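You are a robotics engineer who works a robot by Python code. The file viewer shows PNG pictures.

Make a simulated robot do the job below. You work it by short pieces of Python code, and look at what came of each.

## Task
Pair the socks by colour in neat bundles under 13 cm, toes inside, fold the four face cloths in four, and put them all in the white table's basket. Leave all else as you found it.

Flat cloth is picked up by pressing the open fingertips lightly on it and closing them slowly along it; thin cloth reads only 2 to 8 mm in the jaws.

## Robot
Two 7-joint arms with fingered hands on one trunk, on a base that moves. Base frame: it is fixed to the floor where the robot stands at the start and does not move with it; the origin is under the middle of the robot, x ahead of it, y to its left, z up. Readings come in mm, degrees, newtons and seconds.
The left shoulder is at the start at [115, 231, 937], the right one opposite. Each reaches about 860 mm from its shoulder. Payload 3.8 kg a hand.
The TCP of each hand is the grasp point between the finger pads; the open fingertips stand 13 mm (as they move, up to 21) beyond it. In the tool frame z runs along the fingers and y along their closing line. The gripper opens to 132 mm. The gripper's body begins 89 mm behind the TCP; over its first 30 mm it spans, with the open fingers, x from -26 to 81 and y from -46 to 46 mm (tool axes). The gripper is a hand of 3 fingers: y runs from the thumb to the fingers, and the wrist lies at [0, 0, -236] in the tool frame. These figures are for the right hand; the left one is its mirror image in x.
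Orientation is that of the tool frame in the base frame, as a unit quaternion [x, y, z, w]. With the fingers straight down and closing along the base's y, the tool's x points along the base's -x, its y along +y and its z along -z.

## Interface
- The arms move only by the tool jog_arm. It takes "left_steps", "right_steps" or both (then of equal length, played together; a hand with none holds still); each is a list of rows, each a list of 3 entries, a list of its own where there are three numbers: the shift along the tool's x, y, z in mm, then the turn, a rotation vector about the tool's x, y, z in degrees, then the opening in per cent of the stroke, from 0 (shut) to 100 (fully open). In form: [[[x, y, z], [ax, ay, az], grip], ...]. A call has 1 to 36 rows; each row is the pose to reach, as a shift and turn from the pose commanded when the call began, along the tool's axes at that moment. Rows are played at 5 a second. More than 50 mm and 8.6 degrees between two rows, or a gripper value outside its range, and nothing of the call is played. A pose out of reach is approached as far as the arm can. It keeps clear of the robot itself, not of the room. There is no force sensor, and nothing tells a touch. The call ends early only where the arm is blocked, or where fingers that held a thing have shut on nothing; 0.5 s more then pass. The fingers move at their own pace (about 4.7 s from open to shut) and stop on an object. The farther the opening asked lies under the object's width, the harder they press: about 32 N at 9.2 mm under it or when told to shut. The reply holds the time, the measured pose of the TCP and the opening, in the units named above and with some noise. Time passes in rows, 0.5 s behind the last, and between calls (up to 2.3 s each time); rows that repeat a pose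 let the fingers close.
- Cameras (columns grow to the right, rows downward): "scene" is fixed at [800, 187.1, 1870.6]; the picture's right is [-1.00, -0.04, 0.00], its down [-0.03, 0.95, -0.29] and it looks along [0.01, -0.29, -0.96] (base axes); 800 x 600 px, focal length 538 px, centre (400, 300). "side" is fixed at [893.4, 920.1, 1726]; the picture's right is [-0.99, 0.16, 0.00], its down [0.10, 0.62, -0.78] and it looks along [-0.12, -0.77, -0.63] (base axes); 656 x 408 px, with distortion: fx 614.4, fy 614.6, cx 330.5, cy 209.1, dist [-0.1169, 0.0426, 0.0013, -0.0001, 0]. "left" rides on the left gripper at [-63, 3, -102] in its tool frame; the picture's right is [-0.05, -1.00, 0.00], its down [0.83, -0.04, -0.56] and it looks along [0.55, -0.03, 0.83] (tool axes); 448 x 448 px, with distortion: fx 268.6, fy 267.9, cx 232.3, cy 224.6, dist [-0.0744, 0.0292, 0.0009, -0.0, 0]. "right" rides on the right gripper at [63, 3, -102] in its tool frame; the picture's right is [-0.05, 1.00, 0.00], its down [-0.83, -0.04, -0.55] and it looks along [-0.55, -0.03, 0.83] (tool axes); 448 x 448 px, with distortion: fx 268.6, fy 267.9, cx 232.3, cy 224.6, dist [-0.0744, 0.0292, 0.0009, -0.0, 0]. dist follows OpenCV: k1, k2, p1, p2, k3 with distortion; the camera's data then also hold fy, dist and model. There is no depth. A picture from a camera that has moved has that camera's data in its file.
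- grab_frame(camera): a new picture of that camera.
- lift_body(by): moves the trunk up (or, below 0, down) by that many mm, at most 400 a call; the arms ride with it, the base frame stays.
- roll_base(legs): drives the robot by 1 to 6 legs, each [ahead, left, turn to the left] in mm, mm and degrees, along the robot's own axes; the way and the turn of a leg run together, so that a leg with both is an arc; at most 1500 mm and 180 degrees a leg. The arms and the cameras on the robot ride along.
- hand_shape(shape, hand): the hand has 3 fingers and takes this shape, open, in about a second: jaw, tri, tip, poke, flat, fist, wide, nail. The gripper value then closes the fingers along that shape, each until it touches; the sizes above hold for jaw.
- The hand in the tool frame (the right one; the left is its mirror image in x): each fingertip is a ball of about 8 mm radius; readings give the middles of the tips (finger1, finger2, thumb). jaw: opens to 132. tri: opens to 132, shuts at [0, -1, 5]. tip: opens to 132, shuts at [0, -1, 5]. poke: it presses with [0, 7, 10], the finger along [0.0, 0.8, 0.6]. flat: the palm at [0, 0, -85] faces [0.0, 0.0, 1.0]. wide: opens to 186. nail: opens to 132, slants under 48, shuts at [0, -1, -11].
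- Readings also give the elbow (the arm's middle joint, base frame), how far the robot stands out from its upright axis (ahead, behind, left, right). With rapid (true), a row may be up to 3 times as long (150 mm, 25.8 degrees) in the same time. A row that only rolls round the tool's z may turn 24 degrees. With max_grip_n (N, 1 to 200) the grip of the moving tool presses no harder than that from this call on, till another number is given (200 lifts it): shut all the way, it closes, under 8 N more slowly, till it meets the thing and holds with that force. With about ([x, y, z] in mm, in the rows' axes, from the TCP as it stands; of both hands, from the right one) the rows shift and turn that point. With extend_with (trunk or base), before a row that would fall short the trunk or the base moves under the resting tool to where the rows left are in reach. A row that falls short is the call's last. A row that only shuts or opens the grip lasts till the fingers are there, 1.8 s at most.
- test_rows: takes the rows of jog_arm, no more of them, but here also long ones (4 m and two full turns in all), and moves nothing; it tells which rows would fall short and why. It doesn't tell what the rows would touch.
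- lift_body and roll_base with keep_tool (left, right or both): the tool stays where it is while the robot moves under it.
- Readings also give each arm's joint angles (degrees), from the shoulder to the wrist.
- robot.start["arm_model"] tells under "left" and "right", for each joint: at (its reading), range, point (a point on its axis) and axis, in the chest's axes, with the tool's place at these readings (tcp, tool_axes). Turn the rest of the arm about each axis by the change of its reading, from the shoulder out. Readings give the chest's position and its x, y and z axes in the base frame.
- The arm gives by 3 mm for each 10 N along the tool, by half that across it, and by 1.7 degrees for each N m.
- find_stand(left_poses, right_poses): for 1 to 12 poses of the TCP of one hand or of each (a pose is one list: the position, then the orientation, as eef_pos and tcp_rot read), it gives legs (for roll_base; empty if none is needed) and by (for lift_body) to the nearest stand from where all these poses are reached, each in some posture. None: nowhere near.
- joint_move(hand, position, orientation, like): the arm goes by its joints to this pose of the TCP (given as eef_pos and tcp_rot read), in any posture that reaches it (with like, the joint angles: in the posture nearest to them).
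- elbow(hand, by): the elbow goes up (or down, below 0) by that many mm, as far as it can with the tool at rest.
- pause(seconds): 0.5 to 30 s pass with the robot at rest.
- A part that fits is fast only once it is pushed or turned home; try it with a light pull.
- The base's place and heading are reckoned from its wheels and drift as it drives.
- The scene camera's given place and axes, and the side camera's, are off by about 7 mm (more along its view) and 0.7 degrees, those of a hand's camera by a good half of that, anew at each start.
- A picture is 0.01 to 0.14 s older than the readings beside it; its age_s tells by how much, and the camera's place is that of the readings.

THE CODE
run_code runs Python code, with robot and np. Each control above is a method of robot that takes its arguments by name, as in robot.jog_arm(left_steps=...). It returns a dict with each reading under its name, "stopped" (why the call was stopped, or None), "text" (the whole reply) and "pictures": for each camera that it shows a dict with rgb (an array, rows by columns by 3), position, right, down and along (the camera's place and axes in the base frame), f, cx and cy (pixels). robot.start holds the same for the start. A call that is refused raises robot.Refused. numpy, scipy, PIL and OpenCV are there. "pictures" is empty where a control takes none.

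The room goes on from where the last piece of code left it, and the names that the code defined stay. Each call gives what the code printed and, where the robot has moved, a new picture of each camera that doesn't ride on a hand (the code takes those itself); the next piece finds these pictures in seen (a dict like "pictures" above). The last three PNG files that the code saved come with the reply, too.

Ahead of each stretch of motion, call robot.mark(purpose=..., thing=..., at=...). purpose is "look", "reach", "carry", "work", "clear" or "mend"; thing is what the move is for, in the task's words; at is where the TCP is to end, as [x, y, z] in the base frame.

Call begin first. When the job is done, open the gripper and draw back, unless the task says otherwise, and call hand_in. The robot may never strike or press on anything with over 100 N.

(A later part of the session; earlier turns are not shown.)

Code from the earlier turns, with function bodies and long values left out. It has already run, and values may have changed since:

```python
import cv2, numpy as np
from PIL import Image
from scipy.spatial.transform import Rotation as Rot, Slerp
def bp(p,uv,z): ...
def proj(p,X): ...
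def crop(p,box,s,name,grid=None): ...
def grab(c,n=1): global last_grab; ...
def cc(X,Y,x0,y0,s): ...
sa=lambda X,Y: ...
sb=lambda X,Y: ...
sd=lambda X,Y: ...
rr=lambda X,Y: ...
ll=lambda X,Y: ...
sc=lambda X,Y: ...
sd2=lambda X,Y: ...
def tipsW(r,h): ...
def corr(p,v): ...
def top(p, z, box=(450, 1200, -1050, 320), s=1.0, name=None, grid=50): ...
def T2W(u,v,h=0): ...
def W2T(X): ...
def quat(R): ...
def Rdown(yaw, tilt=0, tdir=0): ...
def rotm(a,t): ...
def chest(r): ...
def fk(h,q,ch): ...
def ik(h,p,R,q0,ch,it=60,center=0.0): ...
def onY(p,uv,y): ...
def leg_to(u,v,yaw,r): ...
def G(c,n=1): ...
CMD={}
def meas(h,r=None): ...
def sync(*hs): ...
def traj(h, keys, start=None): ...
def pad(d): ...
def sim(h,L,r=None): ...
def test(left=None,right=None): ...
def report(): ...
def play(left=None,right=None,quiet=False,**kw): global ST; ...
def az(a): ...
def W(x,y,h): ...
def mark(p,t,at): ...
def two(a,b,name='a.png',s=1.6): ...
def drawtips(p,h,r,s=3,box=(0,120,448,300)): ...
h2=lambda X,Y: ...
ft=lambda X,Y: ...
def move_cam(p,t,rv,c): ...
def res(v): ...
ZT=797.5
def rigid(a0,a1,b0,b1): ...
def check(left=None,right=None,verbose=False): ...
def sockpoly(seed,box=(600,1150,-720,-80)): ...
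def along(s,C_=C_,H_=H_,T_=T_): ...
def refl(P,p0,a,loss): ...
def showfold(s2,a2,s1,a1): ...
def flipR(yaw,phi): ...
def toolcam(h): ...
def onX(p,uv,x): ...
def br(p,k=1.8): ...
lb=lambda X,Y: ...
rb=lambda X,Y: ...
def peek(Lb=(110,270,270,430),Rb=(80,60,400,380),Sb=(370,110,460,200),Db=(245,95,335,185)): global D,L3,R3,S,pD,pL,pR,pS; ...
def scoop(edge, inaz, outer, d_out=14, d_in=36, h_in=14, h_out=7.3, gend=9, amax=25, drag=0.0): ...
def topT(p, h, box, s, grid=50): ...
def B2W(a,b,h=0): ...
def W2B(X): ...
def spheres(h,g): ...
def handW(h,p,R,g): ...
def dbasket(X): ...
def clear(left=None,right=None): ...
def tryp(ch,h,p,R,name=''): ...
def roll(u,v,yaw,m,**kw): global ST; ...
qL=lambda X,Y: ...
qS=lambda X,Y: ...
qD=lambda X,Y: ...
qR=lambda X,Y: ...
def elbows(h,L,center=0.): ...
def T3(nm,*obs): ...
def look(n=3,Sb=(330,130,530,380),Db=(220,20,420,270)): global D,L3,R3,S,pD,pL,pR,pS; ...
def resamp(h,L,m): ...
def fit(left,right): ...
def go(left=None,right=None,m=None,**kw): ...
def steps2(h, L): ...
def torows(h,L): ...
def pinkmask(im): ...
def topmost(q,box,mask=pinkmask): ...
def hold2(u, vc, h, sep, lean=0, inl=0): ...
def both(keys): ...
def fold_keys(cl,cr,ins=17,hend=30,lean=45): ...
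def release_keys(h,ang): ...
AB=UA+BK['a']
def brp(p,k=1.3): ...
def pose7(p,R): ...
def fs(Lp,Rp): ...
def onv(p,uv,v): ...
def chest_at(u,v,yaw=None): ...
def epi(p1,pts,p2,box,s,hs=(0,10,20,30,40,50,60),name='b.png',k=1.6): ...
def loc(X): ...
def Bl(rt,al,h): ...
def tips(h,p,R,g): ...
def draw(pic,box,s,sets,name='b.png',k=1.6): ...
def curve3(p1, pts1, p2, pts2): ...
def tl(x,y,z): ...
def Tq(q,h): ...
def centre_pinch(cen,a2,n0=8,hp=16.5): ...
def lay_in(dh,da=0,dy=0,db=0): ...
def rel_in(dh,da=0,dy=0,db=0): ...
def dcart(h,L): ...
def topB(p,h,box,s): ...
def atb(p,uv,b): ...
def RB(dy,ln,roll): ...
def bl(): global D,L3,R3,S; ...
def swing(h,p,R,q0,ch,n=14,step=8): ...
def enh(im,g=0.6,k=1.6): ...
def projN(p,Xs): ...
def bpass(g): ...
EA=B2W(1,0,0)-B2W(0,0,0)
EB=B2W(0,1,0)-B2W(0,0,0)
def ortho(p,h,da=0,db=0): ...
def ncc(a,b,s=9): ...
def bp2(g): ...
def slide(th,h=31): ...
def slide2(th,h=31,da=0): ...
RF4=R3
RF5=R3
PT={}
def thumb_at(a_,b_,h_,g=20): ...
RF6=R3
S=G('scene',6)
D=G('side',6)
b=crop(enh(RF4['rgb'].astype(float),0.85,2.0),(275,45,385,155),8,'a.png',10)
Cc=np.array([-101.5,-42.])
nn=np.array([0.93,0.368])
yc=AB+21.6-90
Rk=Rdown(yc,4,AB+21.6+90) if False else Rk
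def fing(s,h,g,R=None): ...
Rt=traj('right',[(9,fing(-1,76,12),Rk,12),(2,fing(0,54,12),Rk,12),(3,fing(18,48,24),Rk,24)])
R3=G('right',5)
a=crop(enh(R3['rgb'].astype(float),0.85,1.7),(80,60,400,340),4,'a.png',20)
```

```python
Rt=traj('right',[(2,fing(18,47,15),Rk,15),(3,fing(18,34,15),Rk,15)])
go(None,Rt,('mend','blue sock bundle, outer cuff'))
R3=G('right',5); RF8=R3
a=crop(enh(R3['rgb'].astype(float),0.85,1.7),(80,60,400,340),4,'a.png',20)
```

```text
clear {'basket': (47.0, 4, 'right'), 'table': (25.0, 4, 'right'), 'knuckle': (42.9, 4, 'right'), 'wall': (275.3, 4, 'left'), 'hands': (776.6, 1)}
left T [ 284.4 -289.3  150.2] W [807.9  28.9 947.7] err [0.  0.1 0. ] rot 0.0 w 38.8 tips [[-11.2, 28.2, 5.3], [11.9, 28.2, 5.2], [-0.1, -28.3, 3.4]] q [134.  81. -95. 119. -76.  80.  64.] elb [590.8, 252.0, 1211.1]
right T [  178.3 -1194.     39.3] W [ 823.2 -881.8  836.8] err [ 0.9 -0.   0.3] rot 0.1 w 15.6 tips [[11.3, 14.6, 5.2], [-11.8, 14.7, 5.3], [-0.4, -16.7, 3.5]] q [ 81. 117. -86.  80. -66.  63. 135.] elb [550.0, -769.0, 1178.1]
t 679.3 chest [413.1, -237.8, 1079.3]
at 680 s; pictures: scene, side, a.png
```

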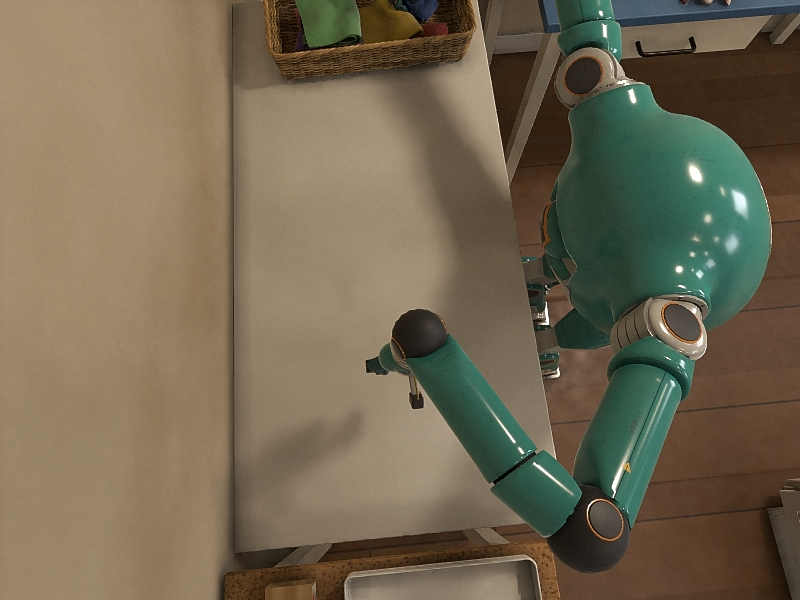

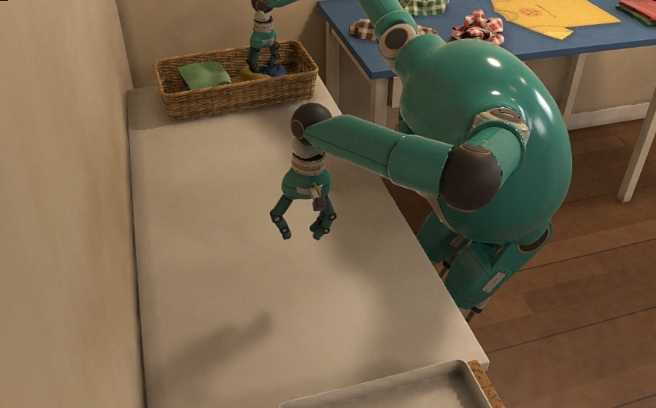

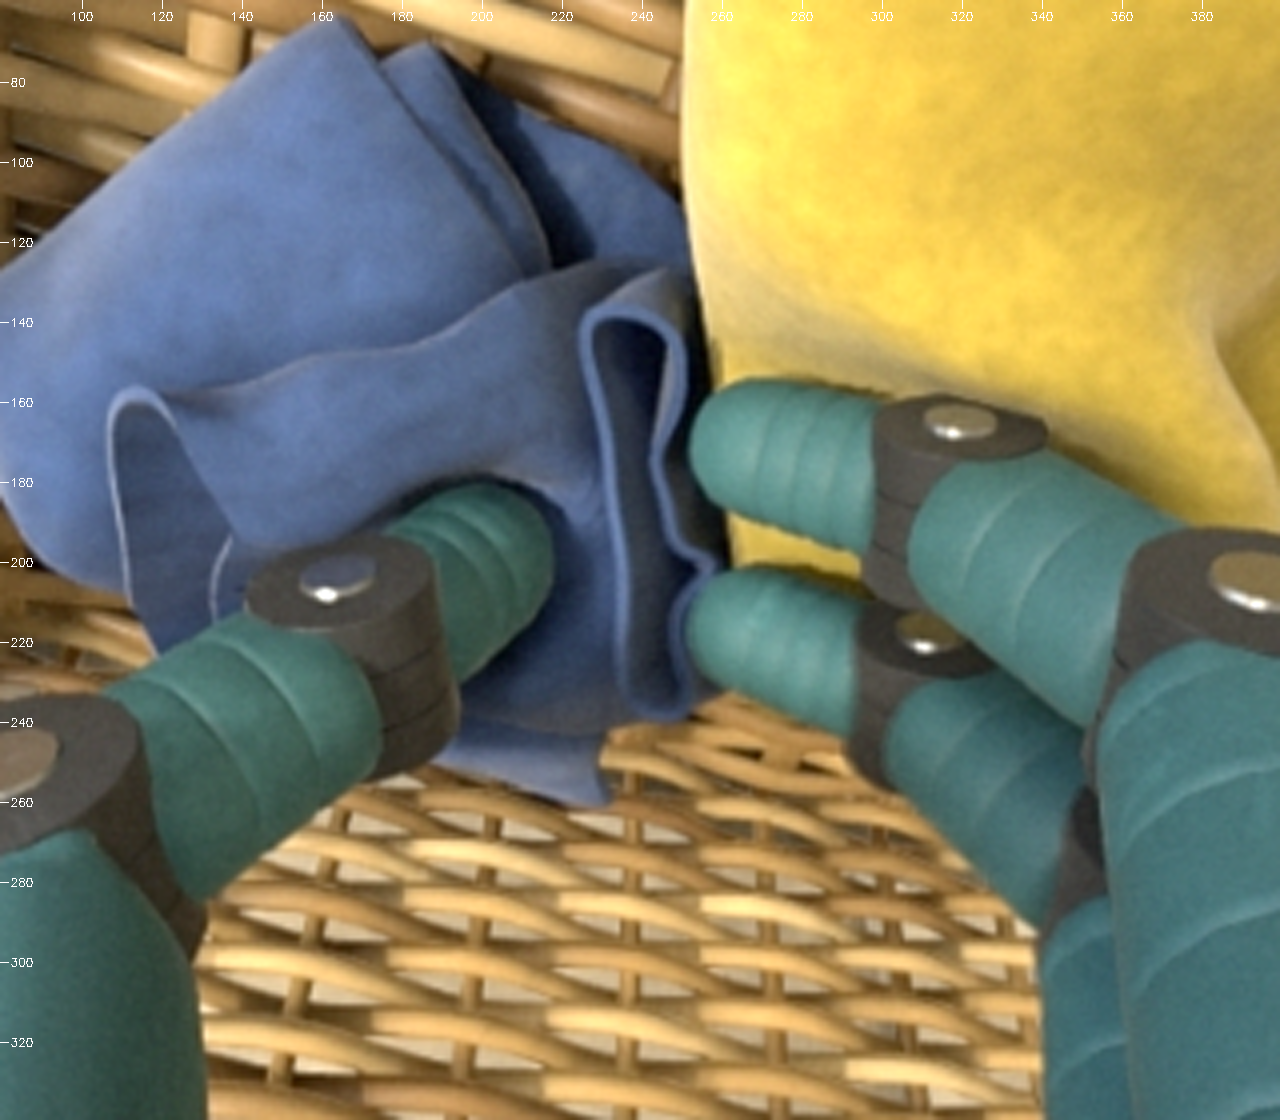

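```python
p1=CMD['right'][0]; nW=EA*nn[0]+EB*nn[1]
p2=p1+np.array([0,0,-3.])-nW*3
Rt=traj('right',[(1,p1+np.array([0,0,-3.]),Rk,14),(3,p2,Rk,0)])+[(p2,Rk,0.)]*2
go(None,Rt,('mend','blue sock bundle, outer cuff'))
R3=G('right',5); RF9=R3
a=crop(enh(R3['rgb'].astype(float),0.85,1.7),(80,60,400,340),4,'a.png',20)
```

```text
clear {'basket': (46.7, 0, 'right'), 'table': (22.0, 5, 'right'), 'knuckle': (39.9, 5, 'right'), 'wall': (275.3, 5, 'left'), 'hands': (779.1, 0)}
left T [ 284.5 -289.4  150.2] W [808.   28.9 947.7] err [0.1 0.1 0. ] rot 0.0 w 38.8 tips [[-11.2, 28.2, 5.3], [11.9, 28.2, 5.2], [-0.1, -28.3, 3.4]] q [134.  81. -95. 119. -76.  80.  64.] elb [591.0, 252.9, 1211.0]
right T [  175.5 -1195.6    36.3] W [ 820.6 -883.8  833.8] err [ 0.9 -0.5  0.3] rot 0.1 w 0.0 tips [[12.5, 4.0, 6.1], [-12.6, 4.4, 6.4], [0.1, -4.2, 5.3]] q [ 81. 117. -87.  80. -65.  62. 135.] elb [548.8, -769.1, 1178.2]
t 682.2 chest [413.1, -237.7, 1079.3]
at 682 s; pictures: scene, side, a.png
```

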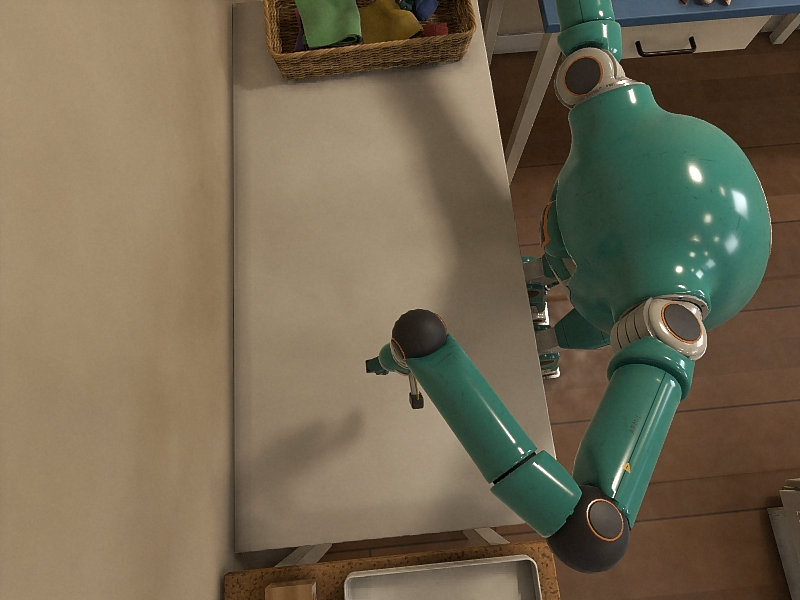

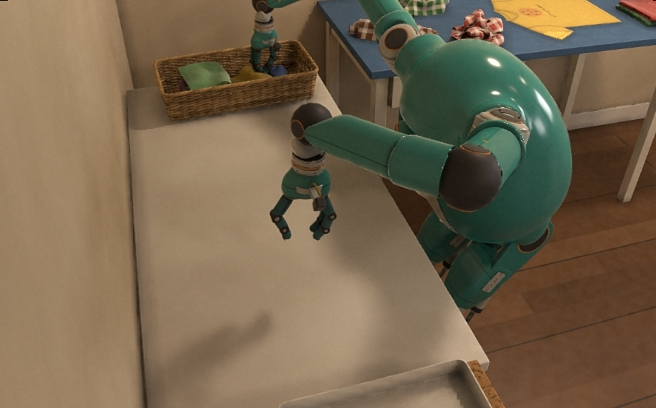

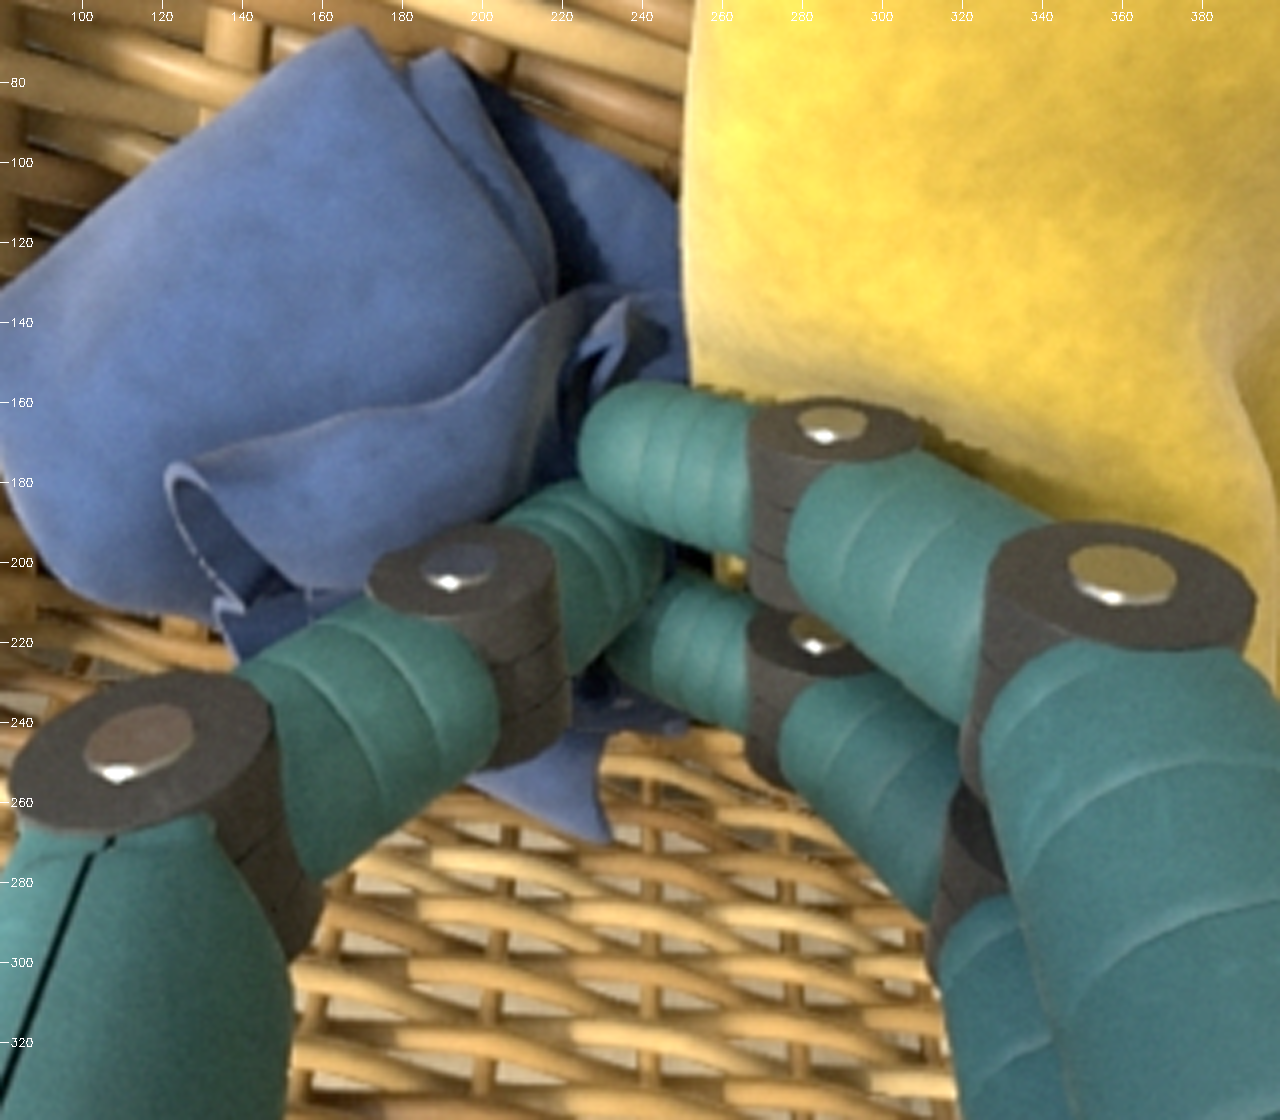

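```python
Rk2=Rot.from_rotvec(np.radians(10)*np.array([nW[1],-nW[0],0])).as_matrix()@Rk
print('fingers point',(Rk2[:,2]@nW).round(2))
Rt=traj('right',[(5,fing(23,37,25,Rk2),Rk2,25)])
go(None,Rt,('mend','blue sock bundle, outer cuff'))
R3=G('right',5); RF10=R3
a=crop(enh(R3['rgb'].astype(float),0.85,1.7),(80,60,400,340),4,'a.png',20)
print([W2B(x).round() for x in tips('right',*CMD['right'],25)])
```

```text
fingers point 0.17
clear {'basket': (41.9, 4, 'right'), 'table': (21.9, 4, 'right'), 'knuckle': (37.2, 4, 'right'), 'wall': (275.3, 4, 'left'), 'hands': (782.3, 0)}
left T [ 284.4 -289.3  150.2] W [807.9  28.9 947.7] err [0.  0.1 0. ] rot 0.0 w 38.8 tips [[-11.2, 28.2, 5.3], [11.9, 28.2, 5.2], [-0.1, -28.3, 3.4]] q [134.  81. -95. 119. -76.  80.  64.] elb [591.0, 252.9, 1211.0]
right T [  178.  -1194.8    38.4] W [ 823.  -882.7  835.9] err [ 1.2 -0.7  0.1] rot 0.3 w 26.4 tips [[12.1, 19.4, 5.0], [-11.3, 20.1, 5.5], [-0.3, -21.1, 4.3]] q [ 82. 121. -92.  82. -53.  53. 126.] elb [529.1, -768.9, 1188.1]
t 683.7 chest [413.1, -237.8, 1079.3]
[array([-84., -22.,  36.]), array([-76., -45.,  38.]), array([-118.,  -49.,   31.])]
at 684 s; pictures: scene, side, a.png
```

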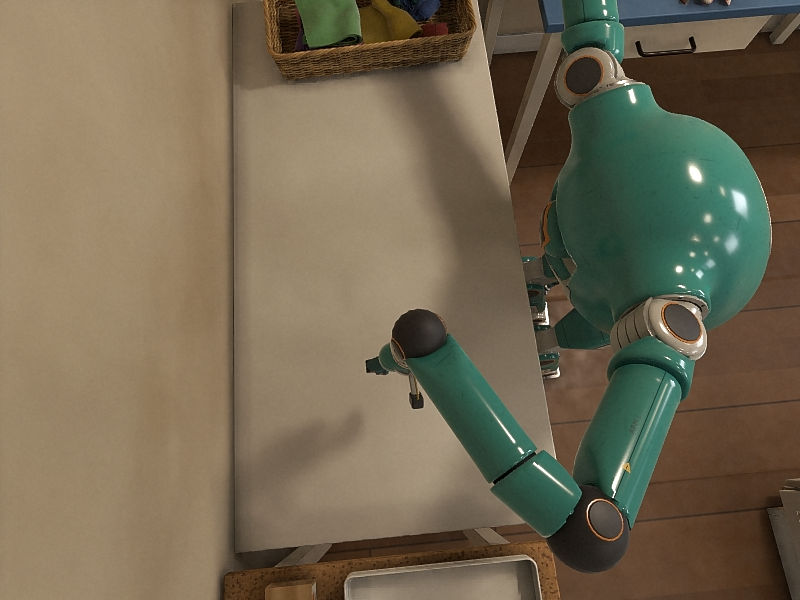

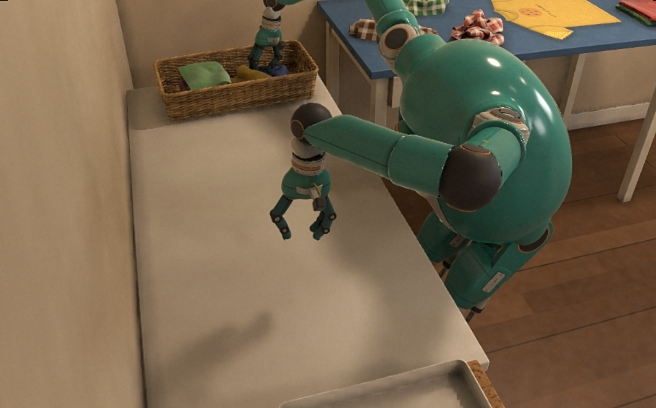

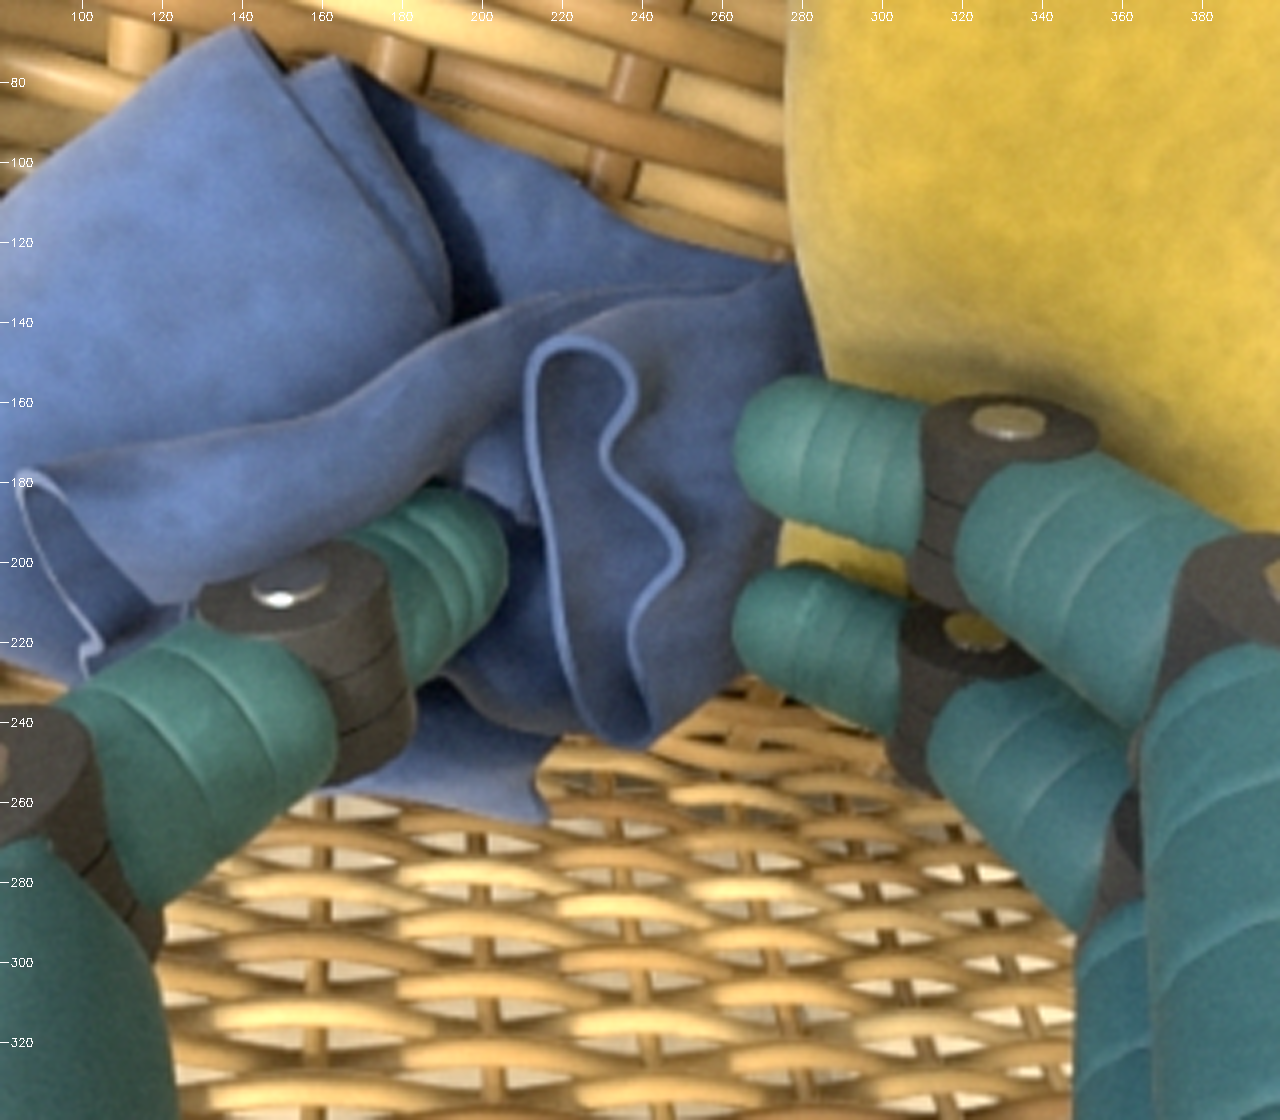

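```python
p1=CMD['right'][0]
p2=p1+np.array([0,0,-8.5])+nW*1.5
Rt=traj('right',[(2,p2,Rk2,25)])
go(None,Rt,('mend','blue sock bundle, outer cuff'))
R3=G('right',5); RF11=R3
a=crop(enh(R3['rgb'].astype(float),0.85,1.7),(80,60,400,340),4,'a.png',20)
print([W2B(x).round() for x in tips('right',*CMD['right'],25)])
```

```text
clear {'basket': (41.3, 1, 'right'), 'table': (13.4, 1, 'right'), 'knuckle': (28.7, 1, 'right'), 'wall': (275.3, 1, 'left'), 'hands': (789.1, 0)}
left T [ 284.2 -289.1  150.3] W [807.7  29.1 947.8] err [-0.2  0.3  0.1] rot 0.1 w 38.8 tips [[-11.2, 28.2, 5.3], [11.9, 28.2, 5.2], [-0.1, -28.3, 3.4]] q [134.  81. -95. 119. -76.  80.  64.] elb [591.0, 252.0, 1210.9]
right T [  179.1 -1194.2    32.1] W [ 824.  -881.9  829.6] err [ 0.9 -0.6  2.3] rot 0.4 w 24.4 tips [[12.1, 19.4, 5.0], [-11.3, 20.1, 5.5], [0.2, -21.4, 3.5]] q [ 81. 120. -93.  82. -53.  52. 126.] elb [532.0, -768.8, 1186.0]
t 685.1 chest [412.8, -237.5, 1079.4]
[array([-83., -22.,  27.]), array([-74., -44.,  29.]), array([-117.,  -48.,   22.])]
at 685 s; pictures: scene, side, a.png
```

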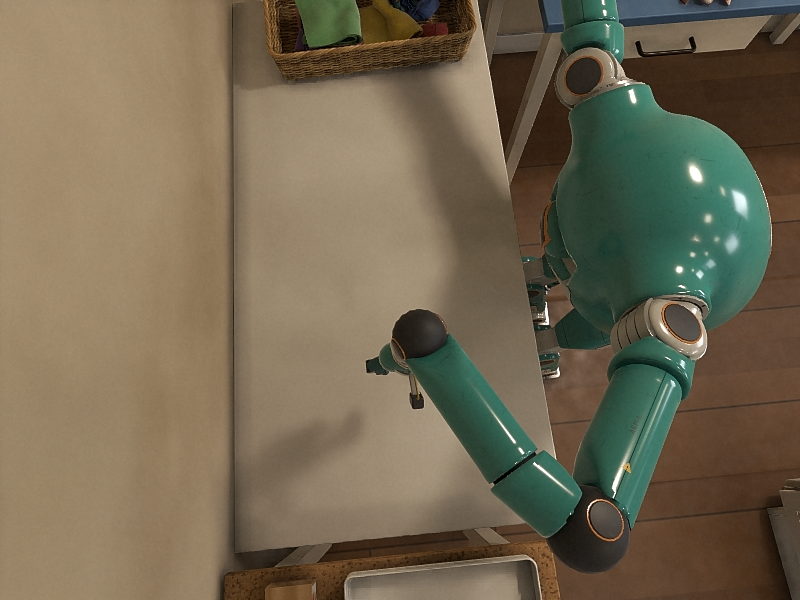

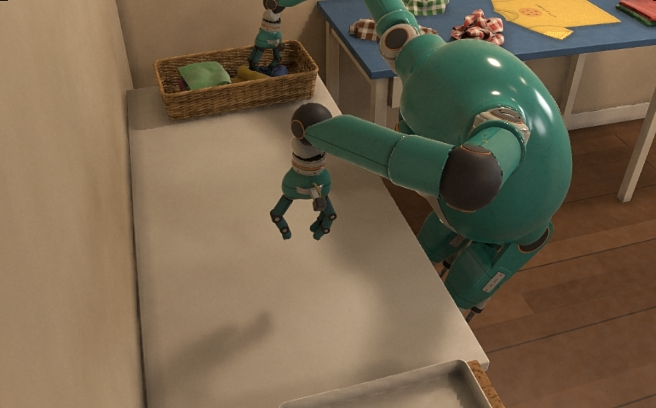

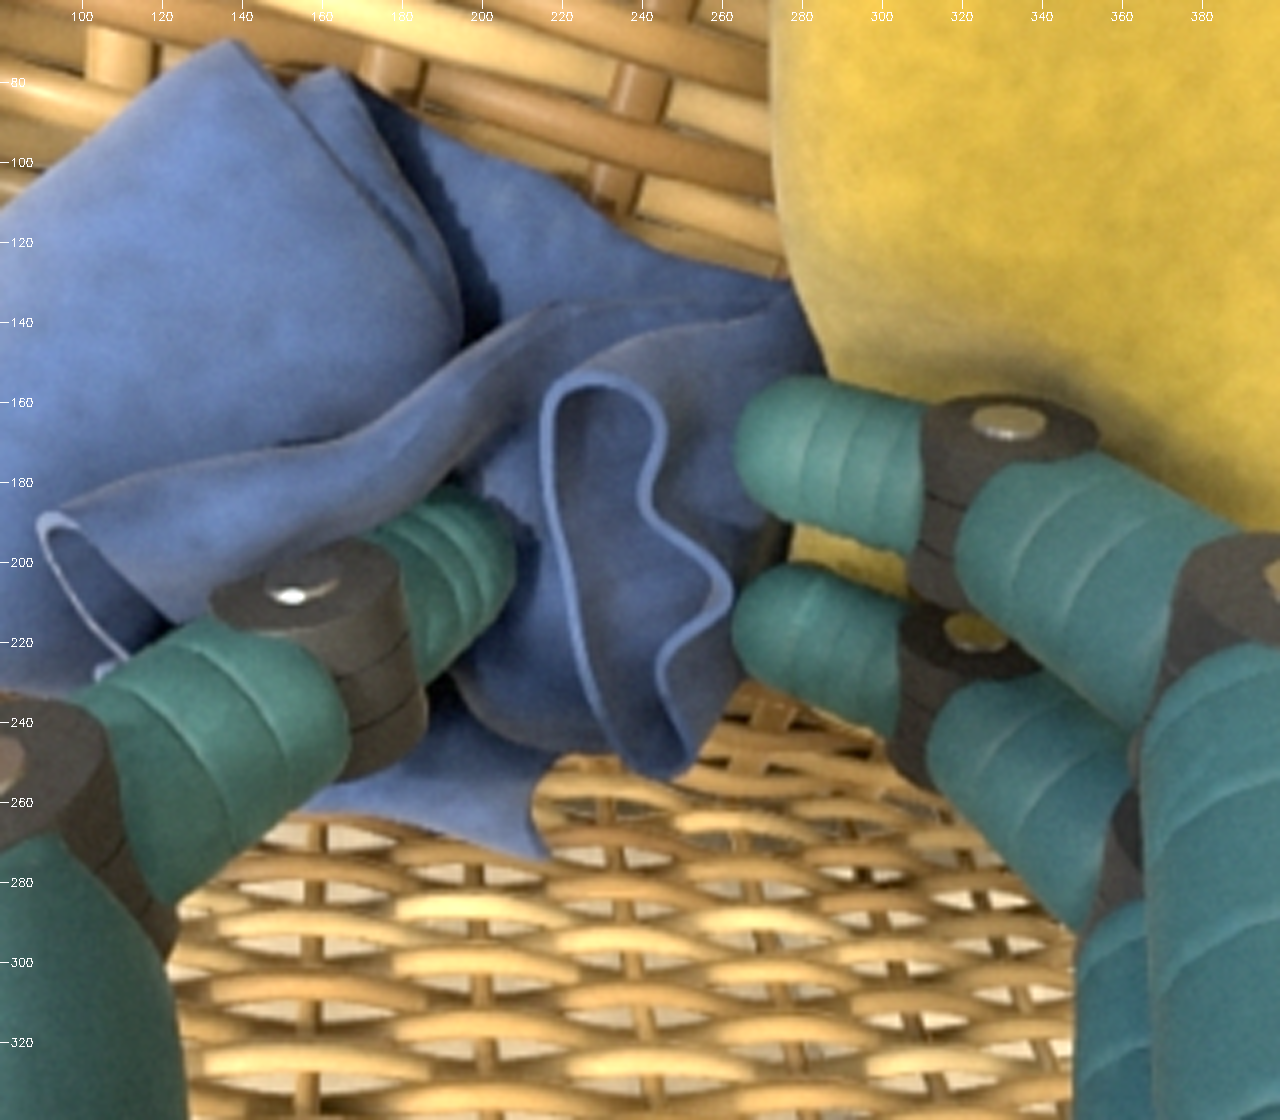

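```python
p1=CMD['right'][0]
p2=p1-nW*9+np.array([0,0,1.0])
Rt=[(p1+(p2-p1)*k/6,Rk2,25*(1-k/6)) for k in range(1,7)]+[(p2,Rk2,0.)]*2
go(None,Rt,('mend','blue sock bundle, outer cuff'))
R3=G('right',5); RF12=R3
a=crop(enh(R3['rgb'].astype(float),0.85,1.7),(80,60,400,340),4,'a.png',20)
```

```text
clear {'basket': (40.5, 5, 'right'), 'table': (13.9, 0, 'right'), 'knuckle': (29.1, 0, 'right'), 'wall': (275.3, 7, 'left'), 'hands': (790.2, 0)}
left T [ 284.5 -289.4  150.2] W [808.   28.9 947.7] err [0.1 0.1 0. ] rot 0.0 w 38.8 tips [[-11.2, 28.2, 5.3], [11.9, 28.2, 5.2], [-0.1, -28.3, 3.4]] q [134.  81. -95. 119. -76.  80.  64.] elb [591.0, 253.0, 1211.1]
right T [  171.3 -1197.7    31.2] W [ 816.7 -886.4  828.7] err [ 1.3 -0.4  0.4] rot 0.3 w 6.6 tips [[11.7, 6.1, 3.4], [-12.1, 7.3, 2.4], [-0.7, -4.8, 1.1]] q [ 81. 121. -94.  82. -52.  51. 124.] elb [527.9, -769.1, 1187.9]
t 686.8 chest [413.2, -237.8, 1079.3]
at 687 s; pictures: scene, side, a.png
```

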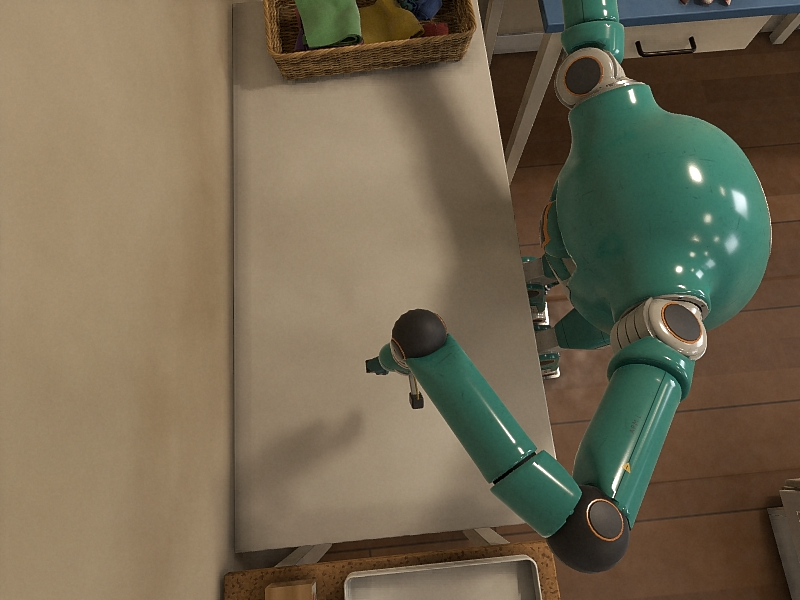

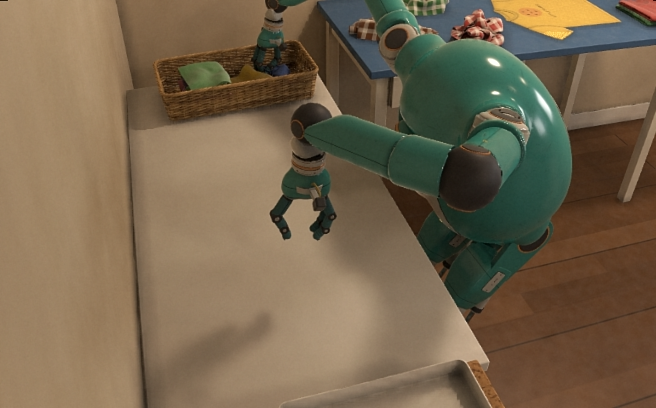

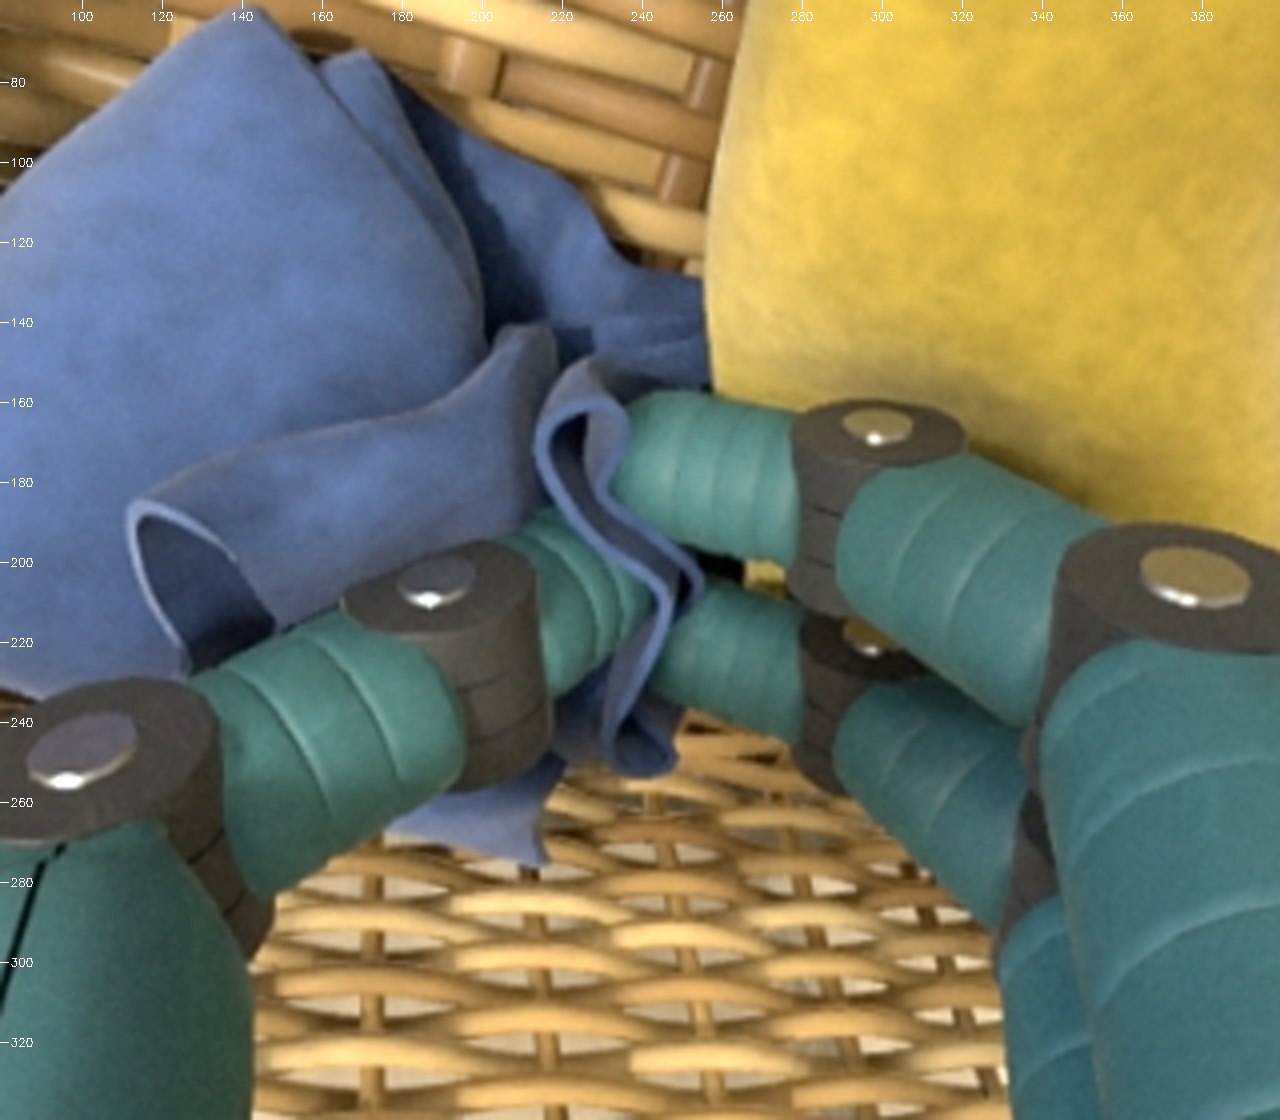

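```python
def leanK(d): return Rot.from_rotvec(np.radians(d)*np.array([nW[1],-nW[0],0])).as_matrix()@Rk
Rt=traj('right',[(3,B2W(-109,-46,57),leanK(16),0),(4,B2W(-135,-52,63),leanK(28),0)])
go(None,Rt,('mend','blue sock bundle, outer cuff'))
R3=G('right',5); RF13=R3; S=G('scene',4); D=G('side',4)
a=crop(enh(R3['rgb'].astype(float),0.85,1.7),(60,20,448,360),3.2,'a.png',20)
b1=crop(enh(S['rgb'].astype(float),0.8,1.9),(380,0,456,42),12,'b.png',5); b2=crop(enh(D['rgb'].astype(float),0.8,1.9),(235,48,300,84),14,'b.png',5)
Image.fromarray(np.hstack([b1[:504],b2[:504]])).save('b.png')
```

```text
clear {'basket': (16.3, 6, 'right'), 'table': (24.0, 0, 'right'), 'knuckle': (38.3, 0, 'right'), 'wall': (275.3, 6, 'left'), 'hands': (795.5, 0)}
left T [ 284.4 -289.3  150.2] W [807.9  28.9 947.7] err [0.  0.1 0. ] rot 0.0 w 38.8 tips [[-11.2, 28.2, 5.3], [11.9, 28.2, 5.2], [-0.1, -28.3, 3.4]] q [134.  81. -95. 119. -76.  80.  64.] elb [591.0, 253.0, 1211.1]
right T [  142.9 -1207.3    62.4] W [ 789.8 -899.7  859.9] err [ 0.6 -0.6 -0.6] rot 0.5 w 6.4 tips [[11.7, 6.1, 3.4], [-12.1, 7.3, 2.4], [-0.3, -4.6, 1.0]] q [  95.  131. -111.   81.  -28.   49.   99.] elb [469.0, -769.7, 1190.0]
t 688.7 chest [413.2, -237.9, 1079.1]
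at 689 s; pictures: scene, side, a.png, b.png
```

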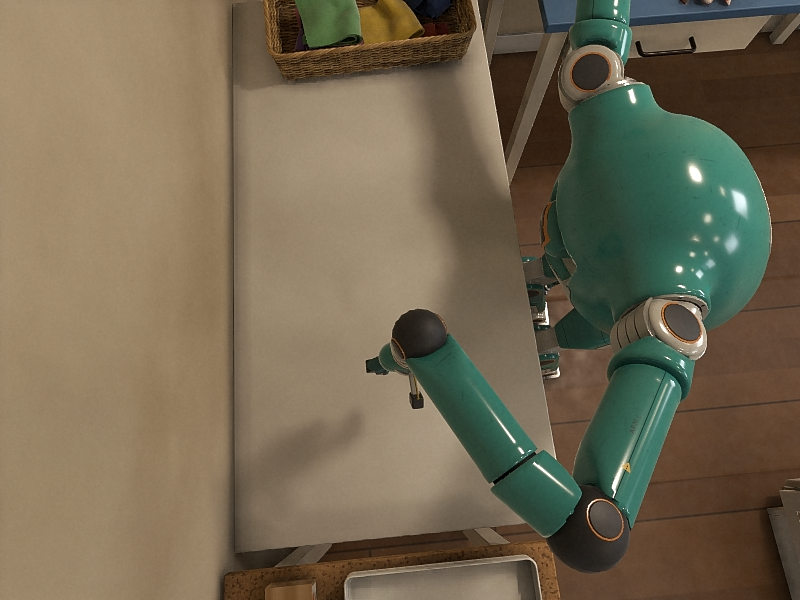

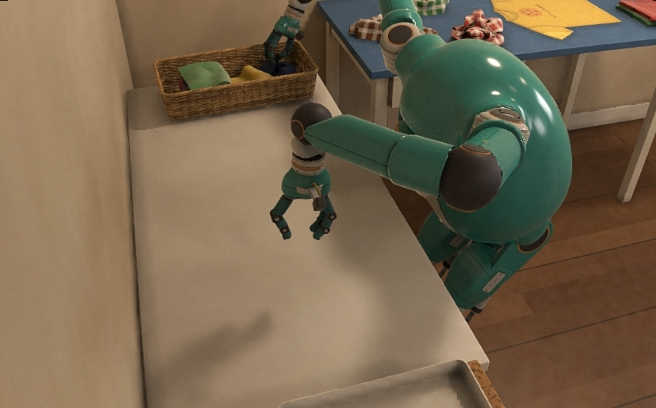

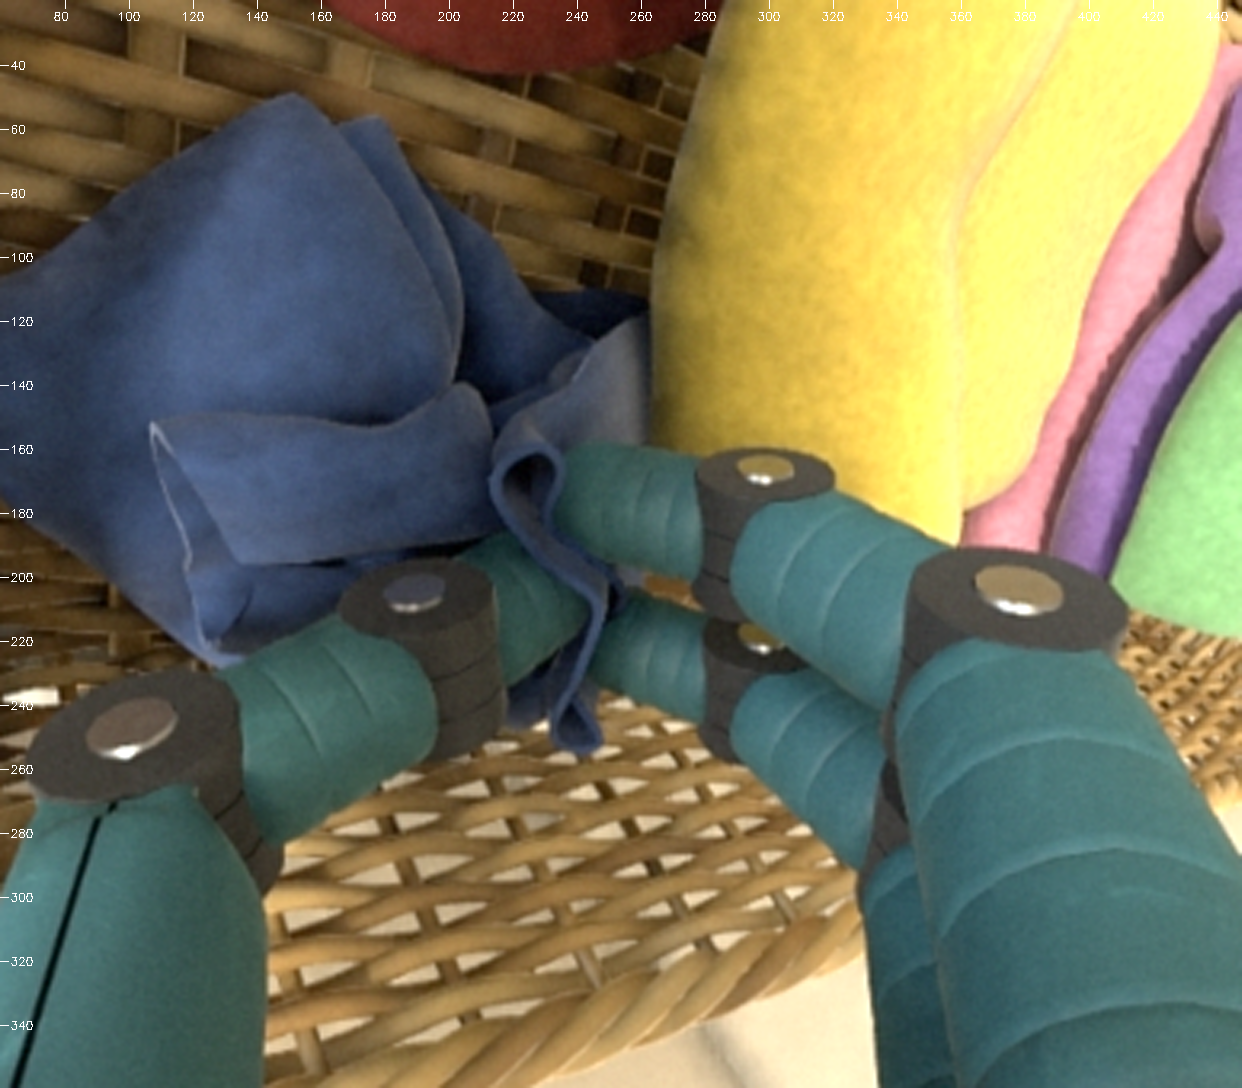

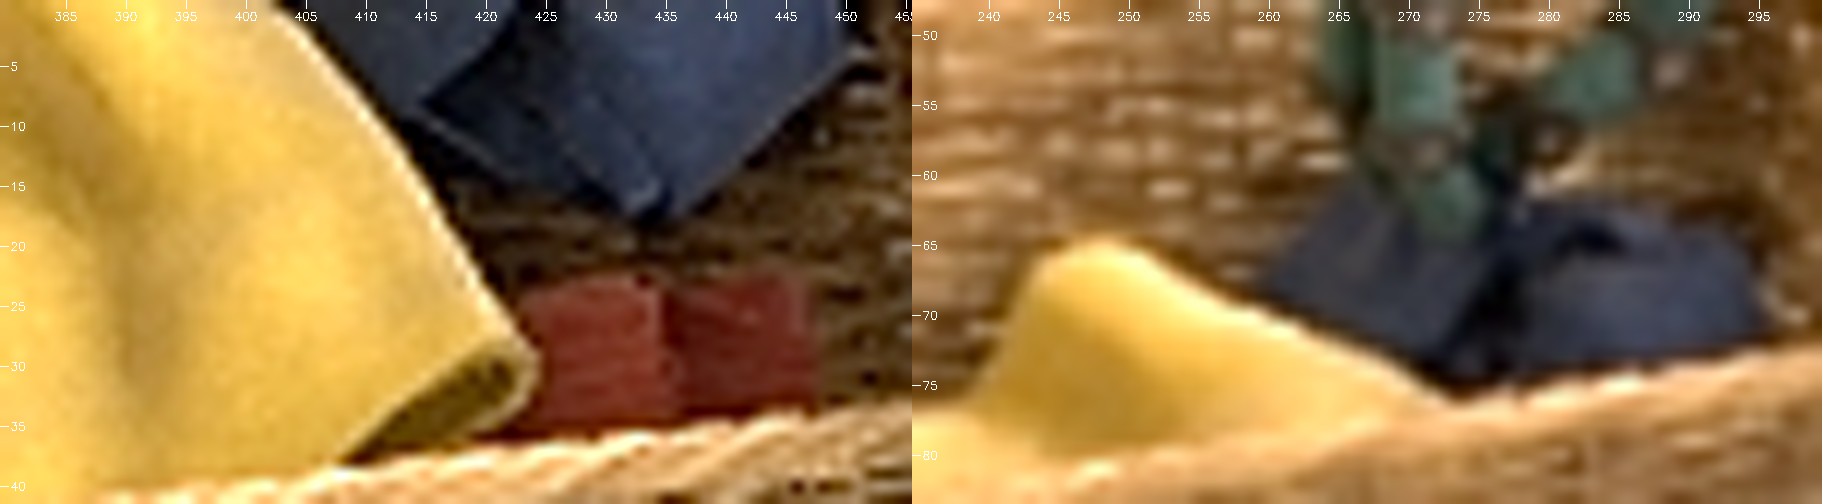

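```python
for nm,o in (('back',[(S,(451,3)),(D,(296,70))]),('left corner',[(S,(434,18)),(RF13,(152,49))]),('front left',[(S,(413.5,8.5)),(RF13,(259,119))]),('inner cuff l',[(RF13,(107,152)),(D,(283,63))])):
    X=T3(nm,*o); print('   B',W2B(X).round())
for h in (10,20,30): print(h,'front RF13',W2B(np.ravel(bp(RF13,(262,113),ZT+h))).round(),'front D',W2B(np.ravel(bp(D,(259,68),ZT+h))).round(),'back RF13',W2B(np.ravel(bp(RF13,(48,112),ZT+h))).round())
a=crop(enh(RF13['rgb'].astype(float),0.7,2.2),(0,30,300,280),4.5,'a.png',20)
```

```text
back [ 716. -896.] h 31 [0.6, 0.6]
   B [-207.  -36.   31.]
left corner [ 752. -859.] h 19 [3.6, 3.6]
   B [-164.   -6.   19.]
front left [ 804. -866.] h 37 [3.2, 3.2]
   B [-114.  -22.   37.]
inner cuff l [ 746. -898.] h 54 [11.2, 11.2]
   B [-177.  -44.   54.]
10 front RF13 [-96. -19.  10.] front D [-105. -131.   10.] back RF13 [-205.  -38.   10.]
20 front RF13 [-104.  -18.   20.] front D [-101. -111.   20.] back RF13 [-205.  -36.   20.]
30 front RF13 [-112.  -17.   30.] front D [-96. -91.  30.] back RF13 [-205.  -34.   30.]
at 689 s; pictures: a.png
```

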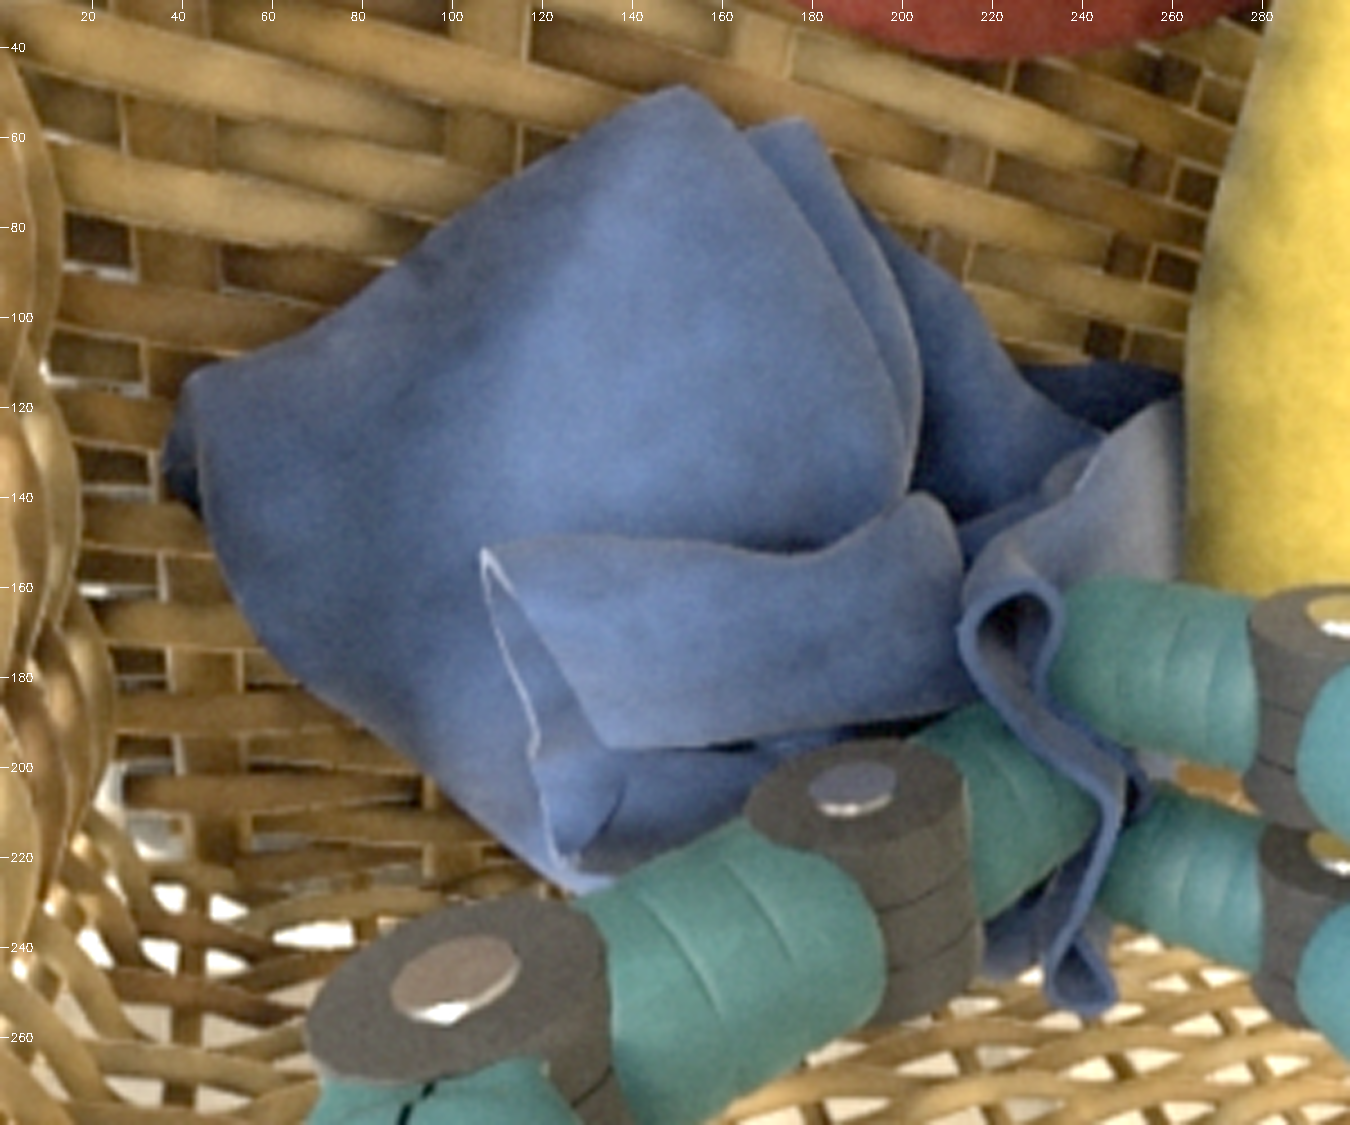

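```python
Ra=Rdown(AB-90+10,12,AB+10); Rb_=Rdown(AB-90+4,3,AB+4)
Rt=traj('right',[(3,B2W(-149,-51,62),Ra,0),(3,B2W(-161,-49,54),Rb_,0)])
go(None,Rt,('mend','blue sock bundle, outer cuff'))
R3=G('right',5); RF14=R3; S=G('scene',4); D=G('side',4)
a=crop(enh(R3['rgb'].astype(float),0.85,1.7),(40,20,448,360),3.0,'a.png',20)
b1=crop(enh(S['rgb'].astype(float),0.8,1.9),(380,0,466,42),12,'b.png',5); b2=crop(enh(D['rgb'].astype(float),0.8,1.9),(245,48,305,84),14,'b.png',5)
Image.fromarray(np.hstack([b1[:504],b2[:504]])).save('b.png')
```

```text
clear {'basket': (7.9, 5, 'right'), 'table': (40.5, 5, 'right'), 'knuckle': (56.8, 0, 'right'), 'wall': (275.3, 5, 'left'), 'hands': (798.1, 5)}
left T [ 284.4 -289.4  150.3] W [807.9  28.8 947.8] err [0.  0.  0.1] rot 0.0 w 38.8 tips [[-11.2, 28.2, 5.3], [11.9, 28.2, 5.2], [-0.1, -28.3, 3.4]] q [134.  81. -95. 119. -76.  80.  64.] elb [591.0, 253.0, 1211.1]
right T [  117.2 -1205.2    54. ] W [ 764.1 -901.1  851.5] err [ 1.1 -0.4  0. ] rot 0.2 w 6.4 tips [[11.7, 6.1, 3.4], [-12.1, 7.3, 2.4], [-0.3, -4.6, 1.0]] q [ 73. 125. -87.  81. -51.  61. 139.] elb [515.1, -763.0, 1206.2]
t 690.4 chest [413.1, -237.8, 1079.1]
at 690 s; pictures: scene, side, a.png, b.png
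```

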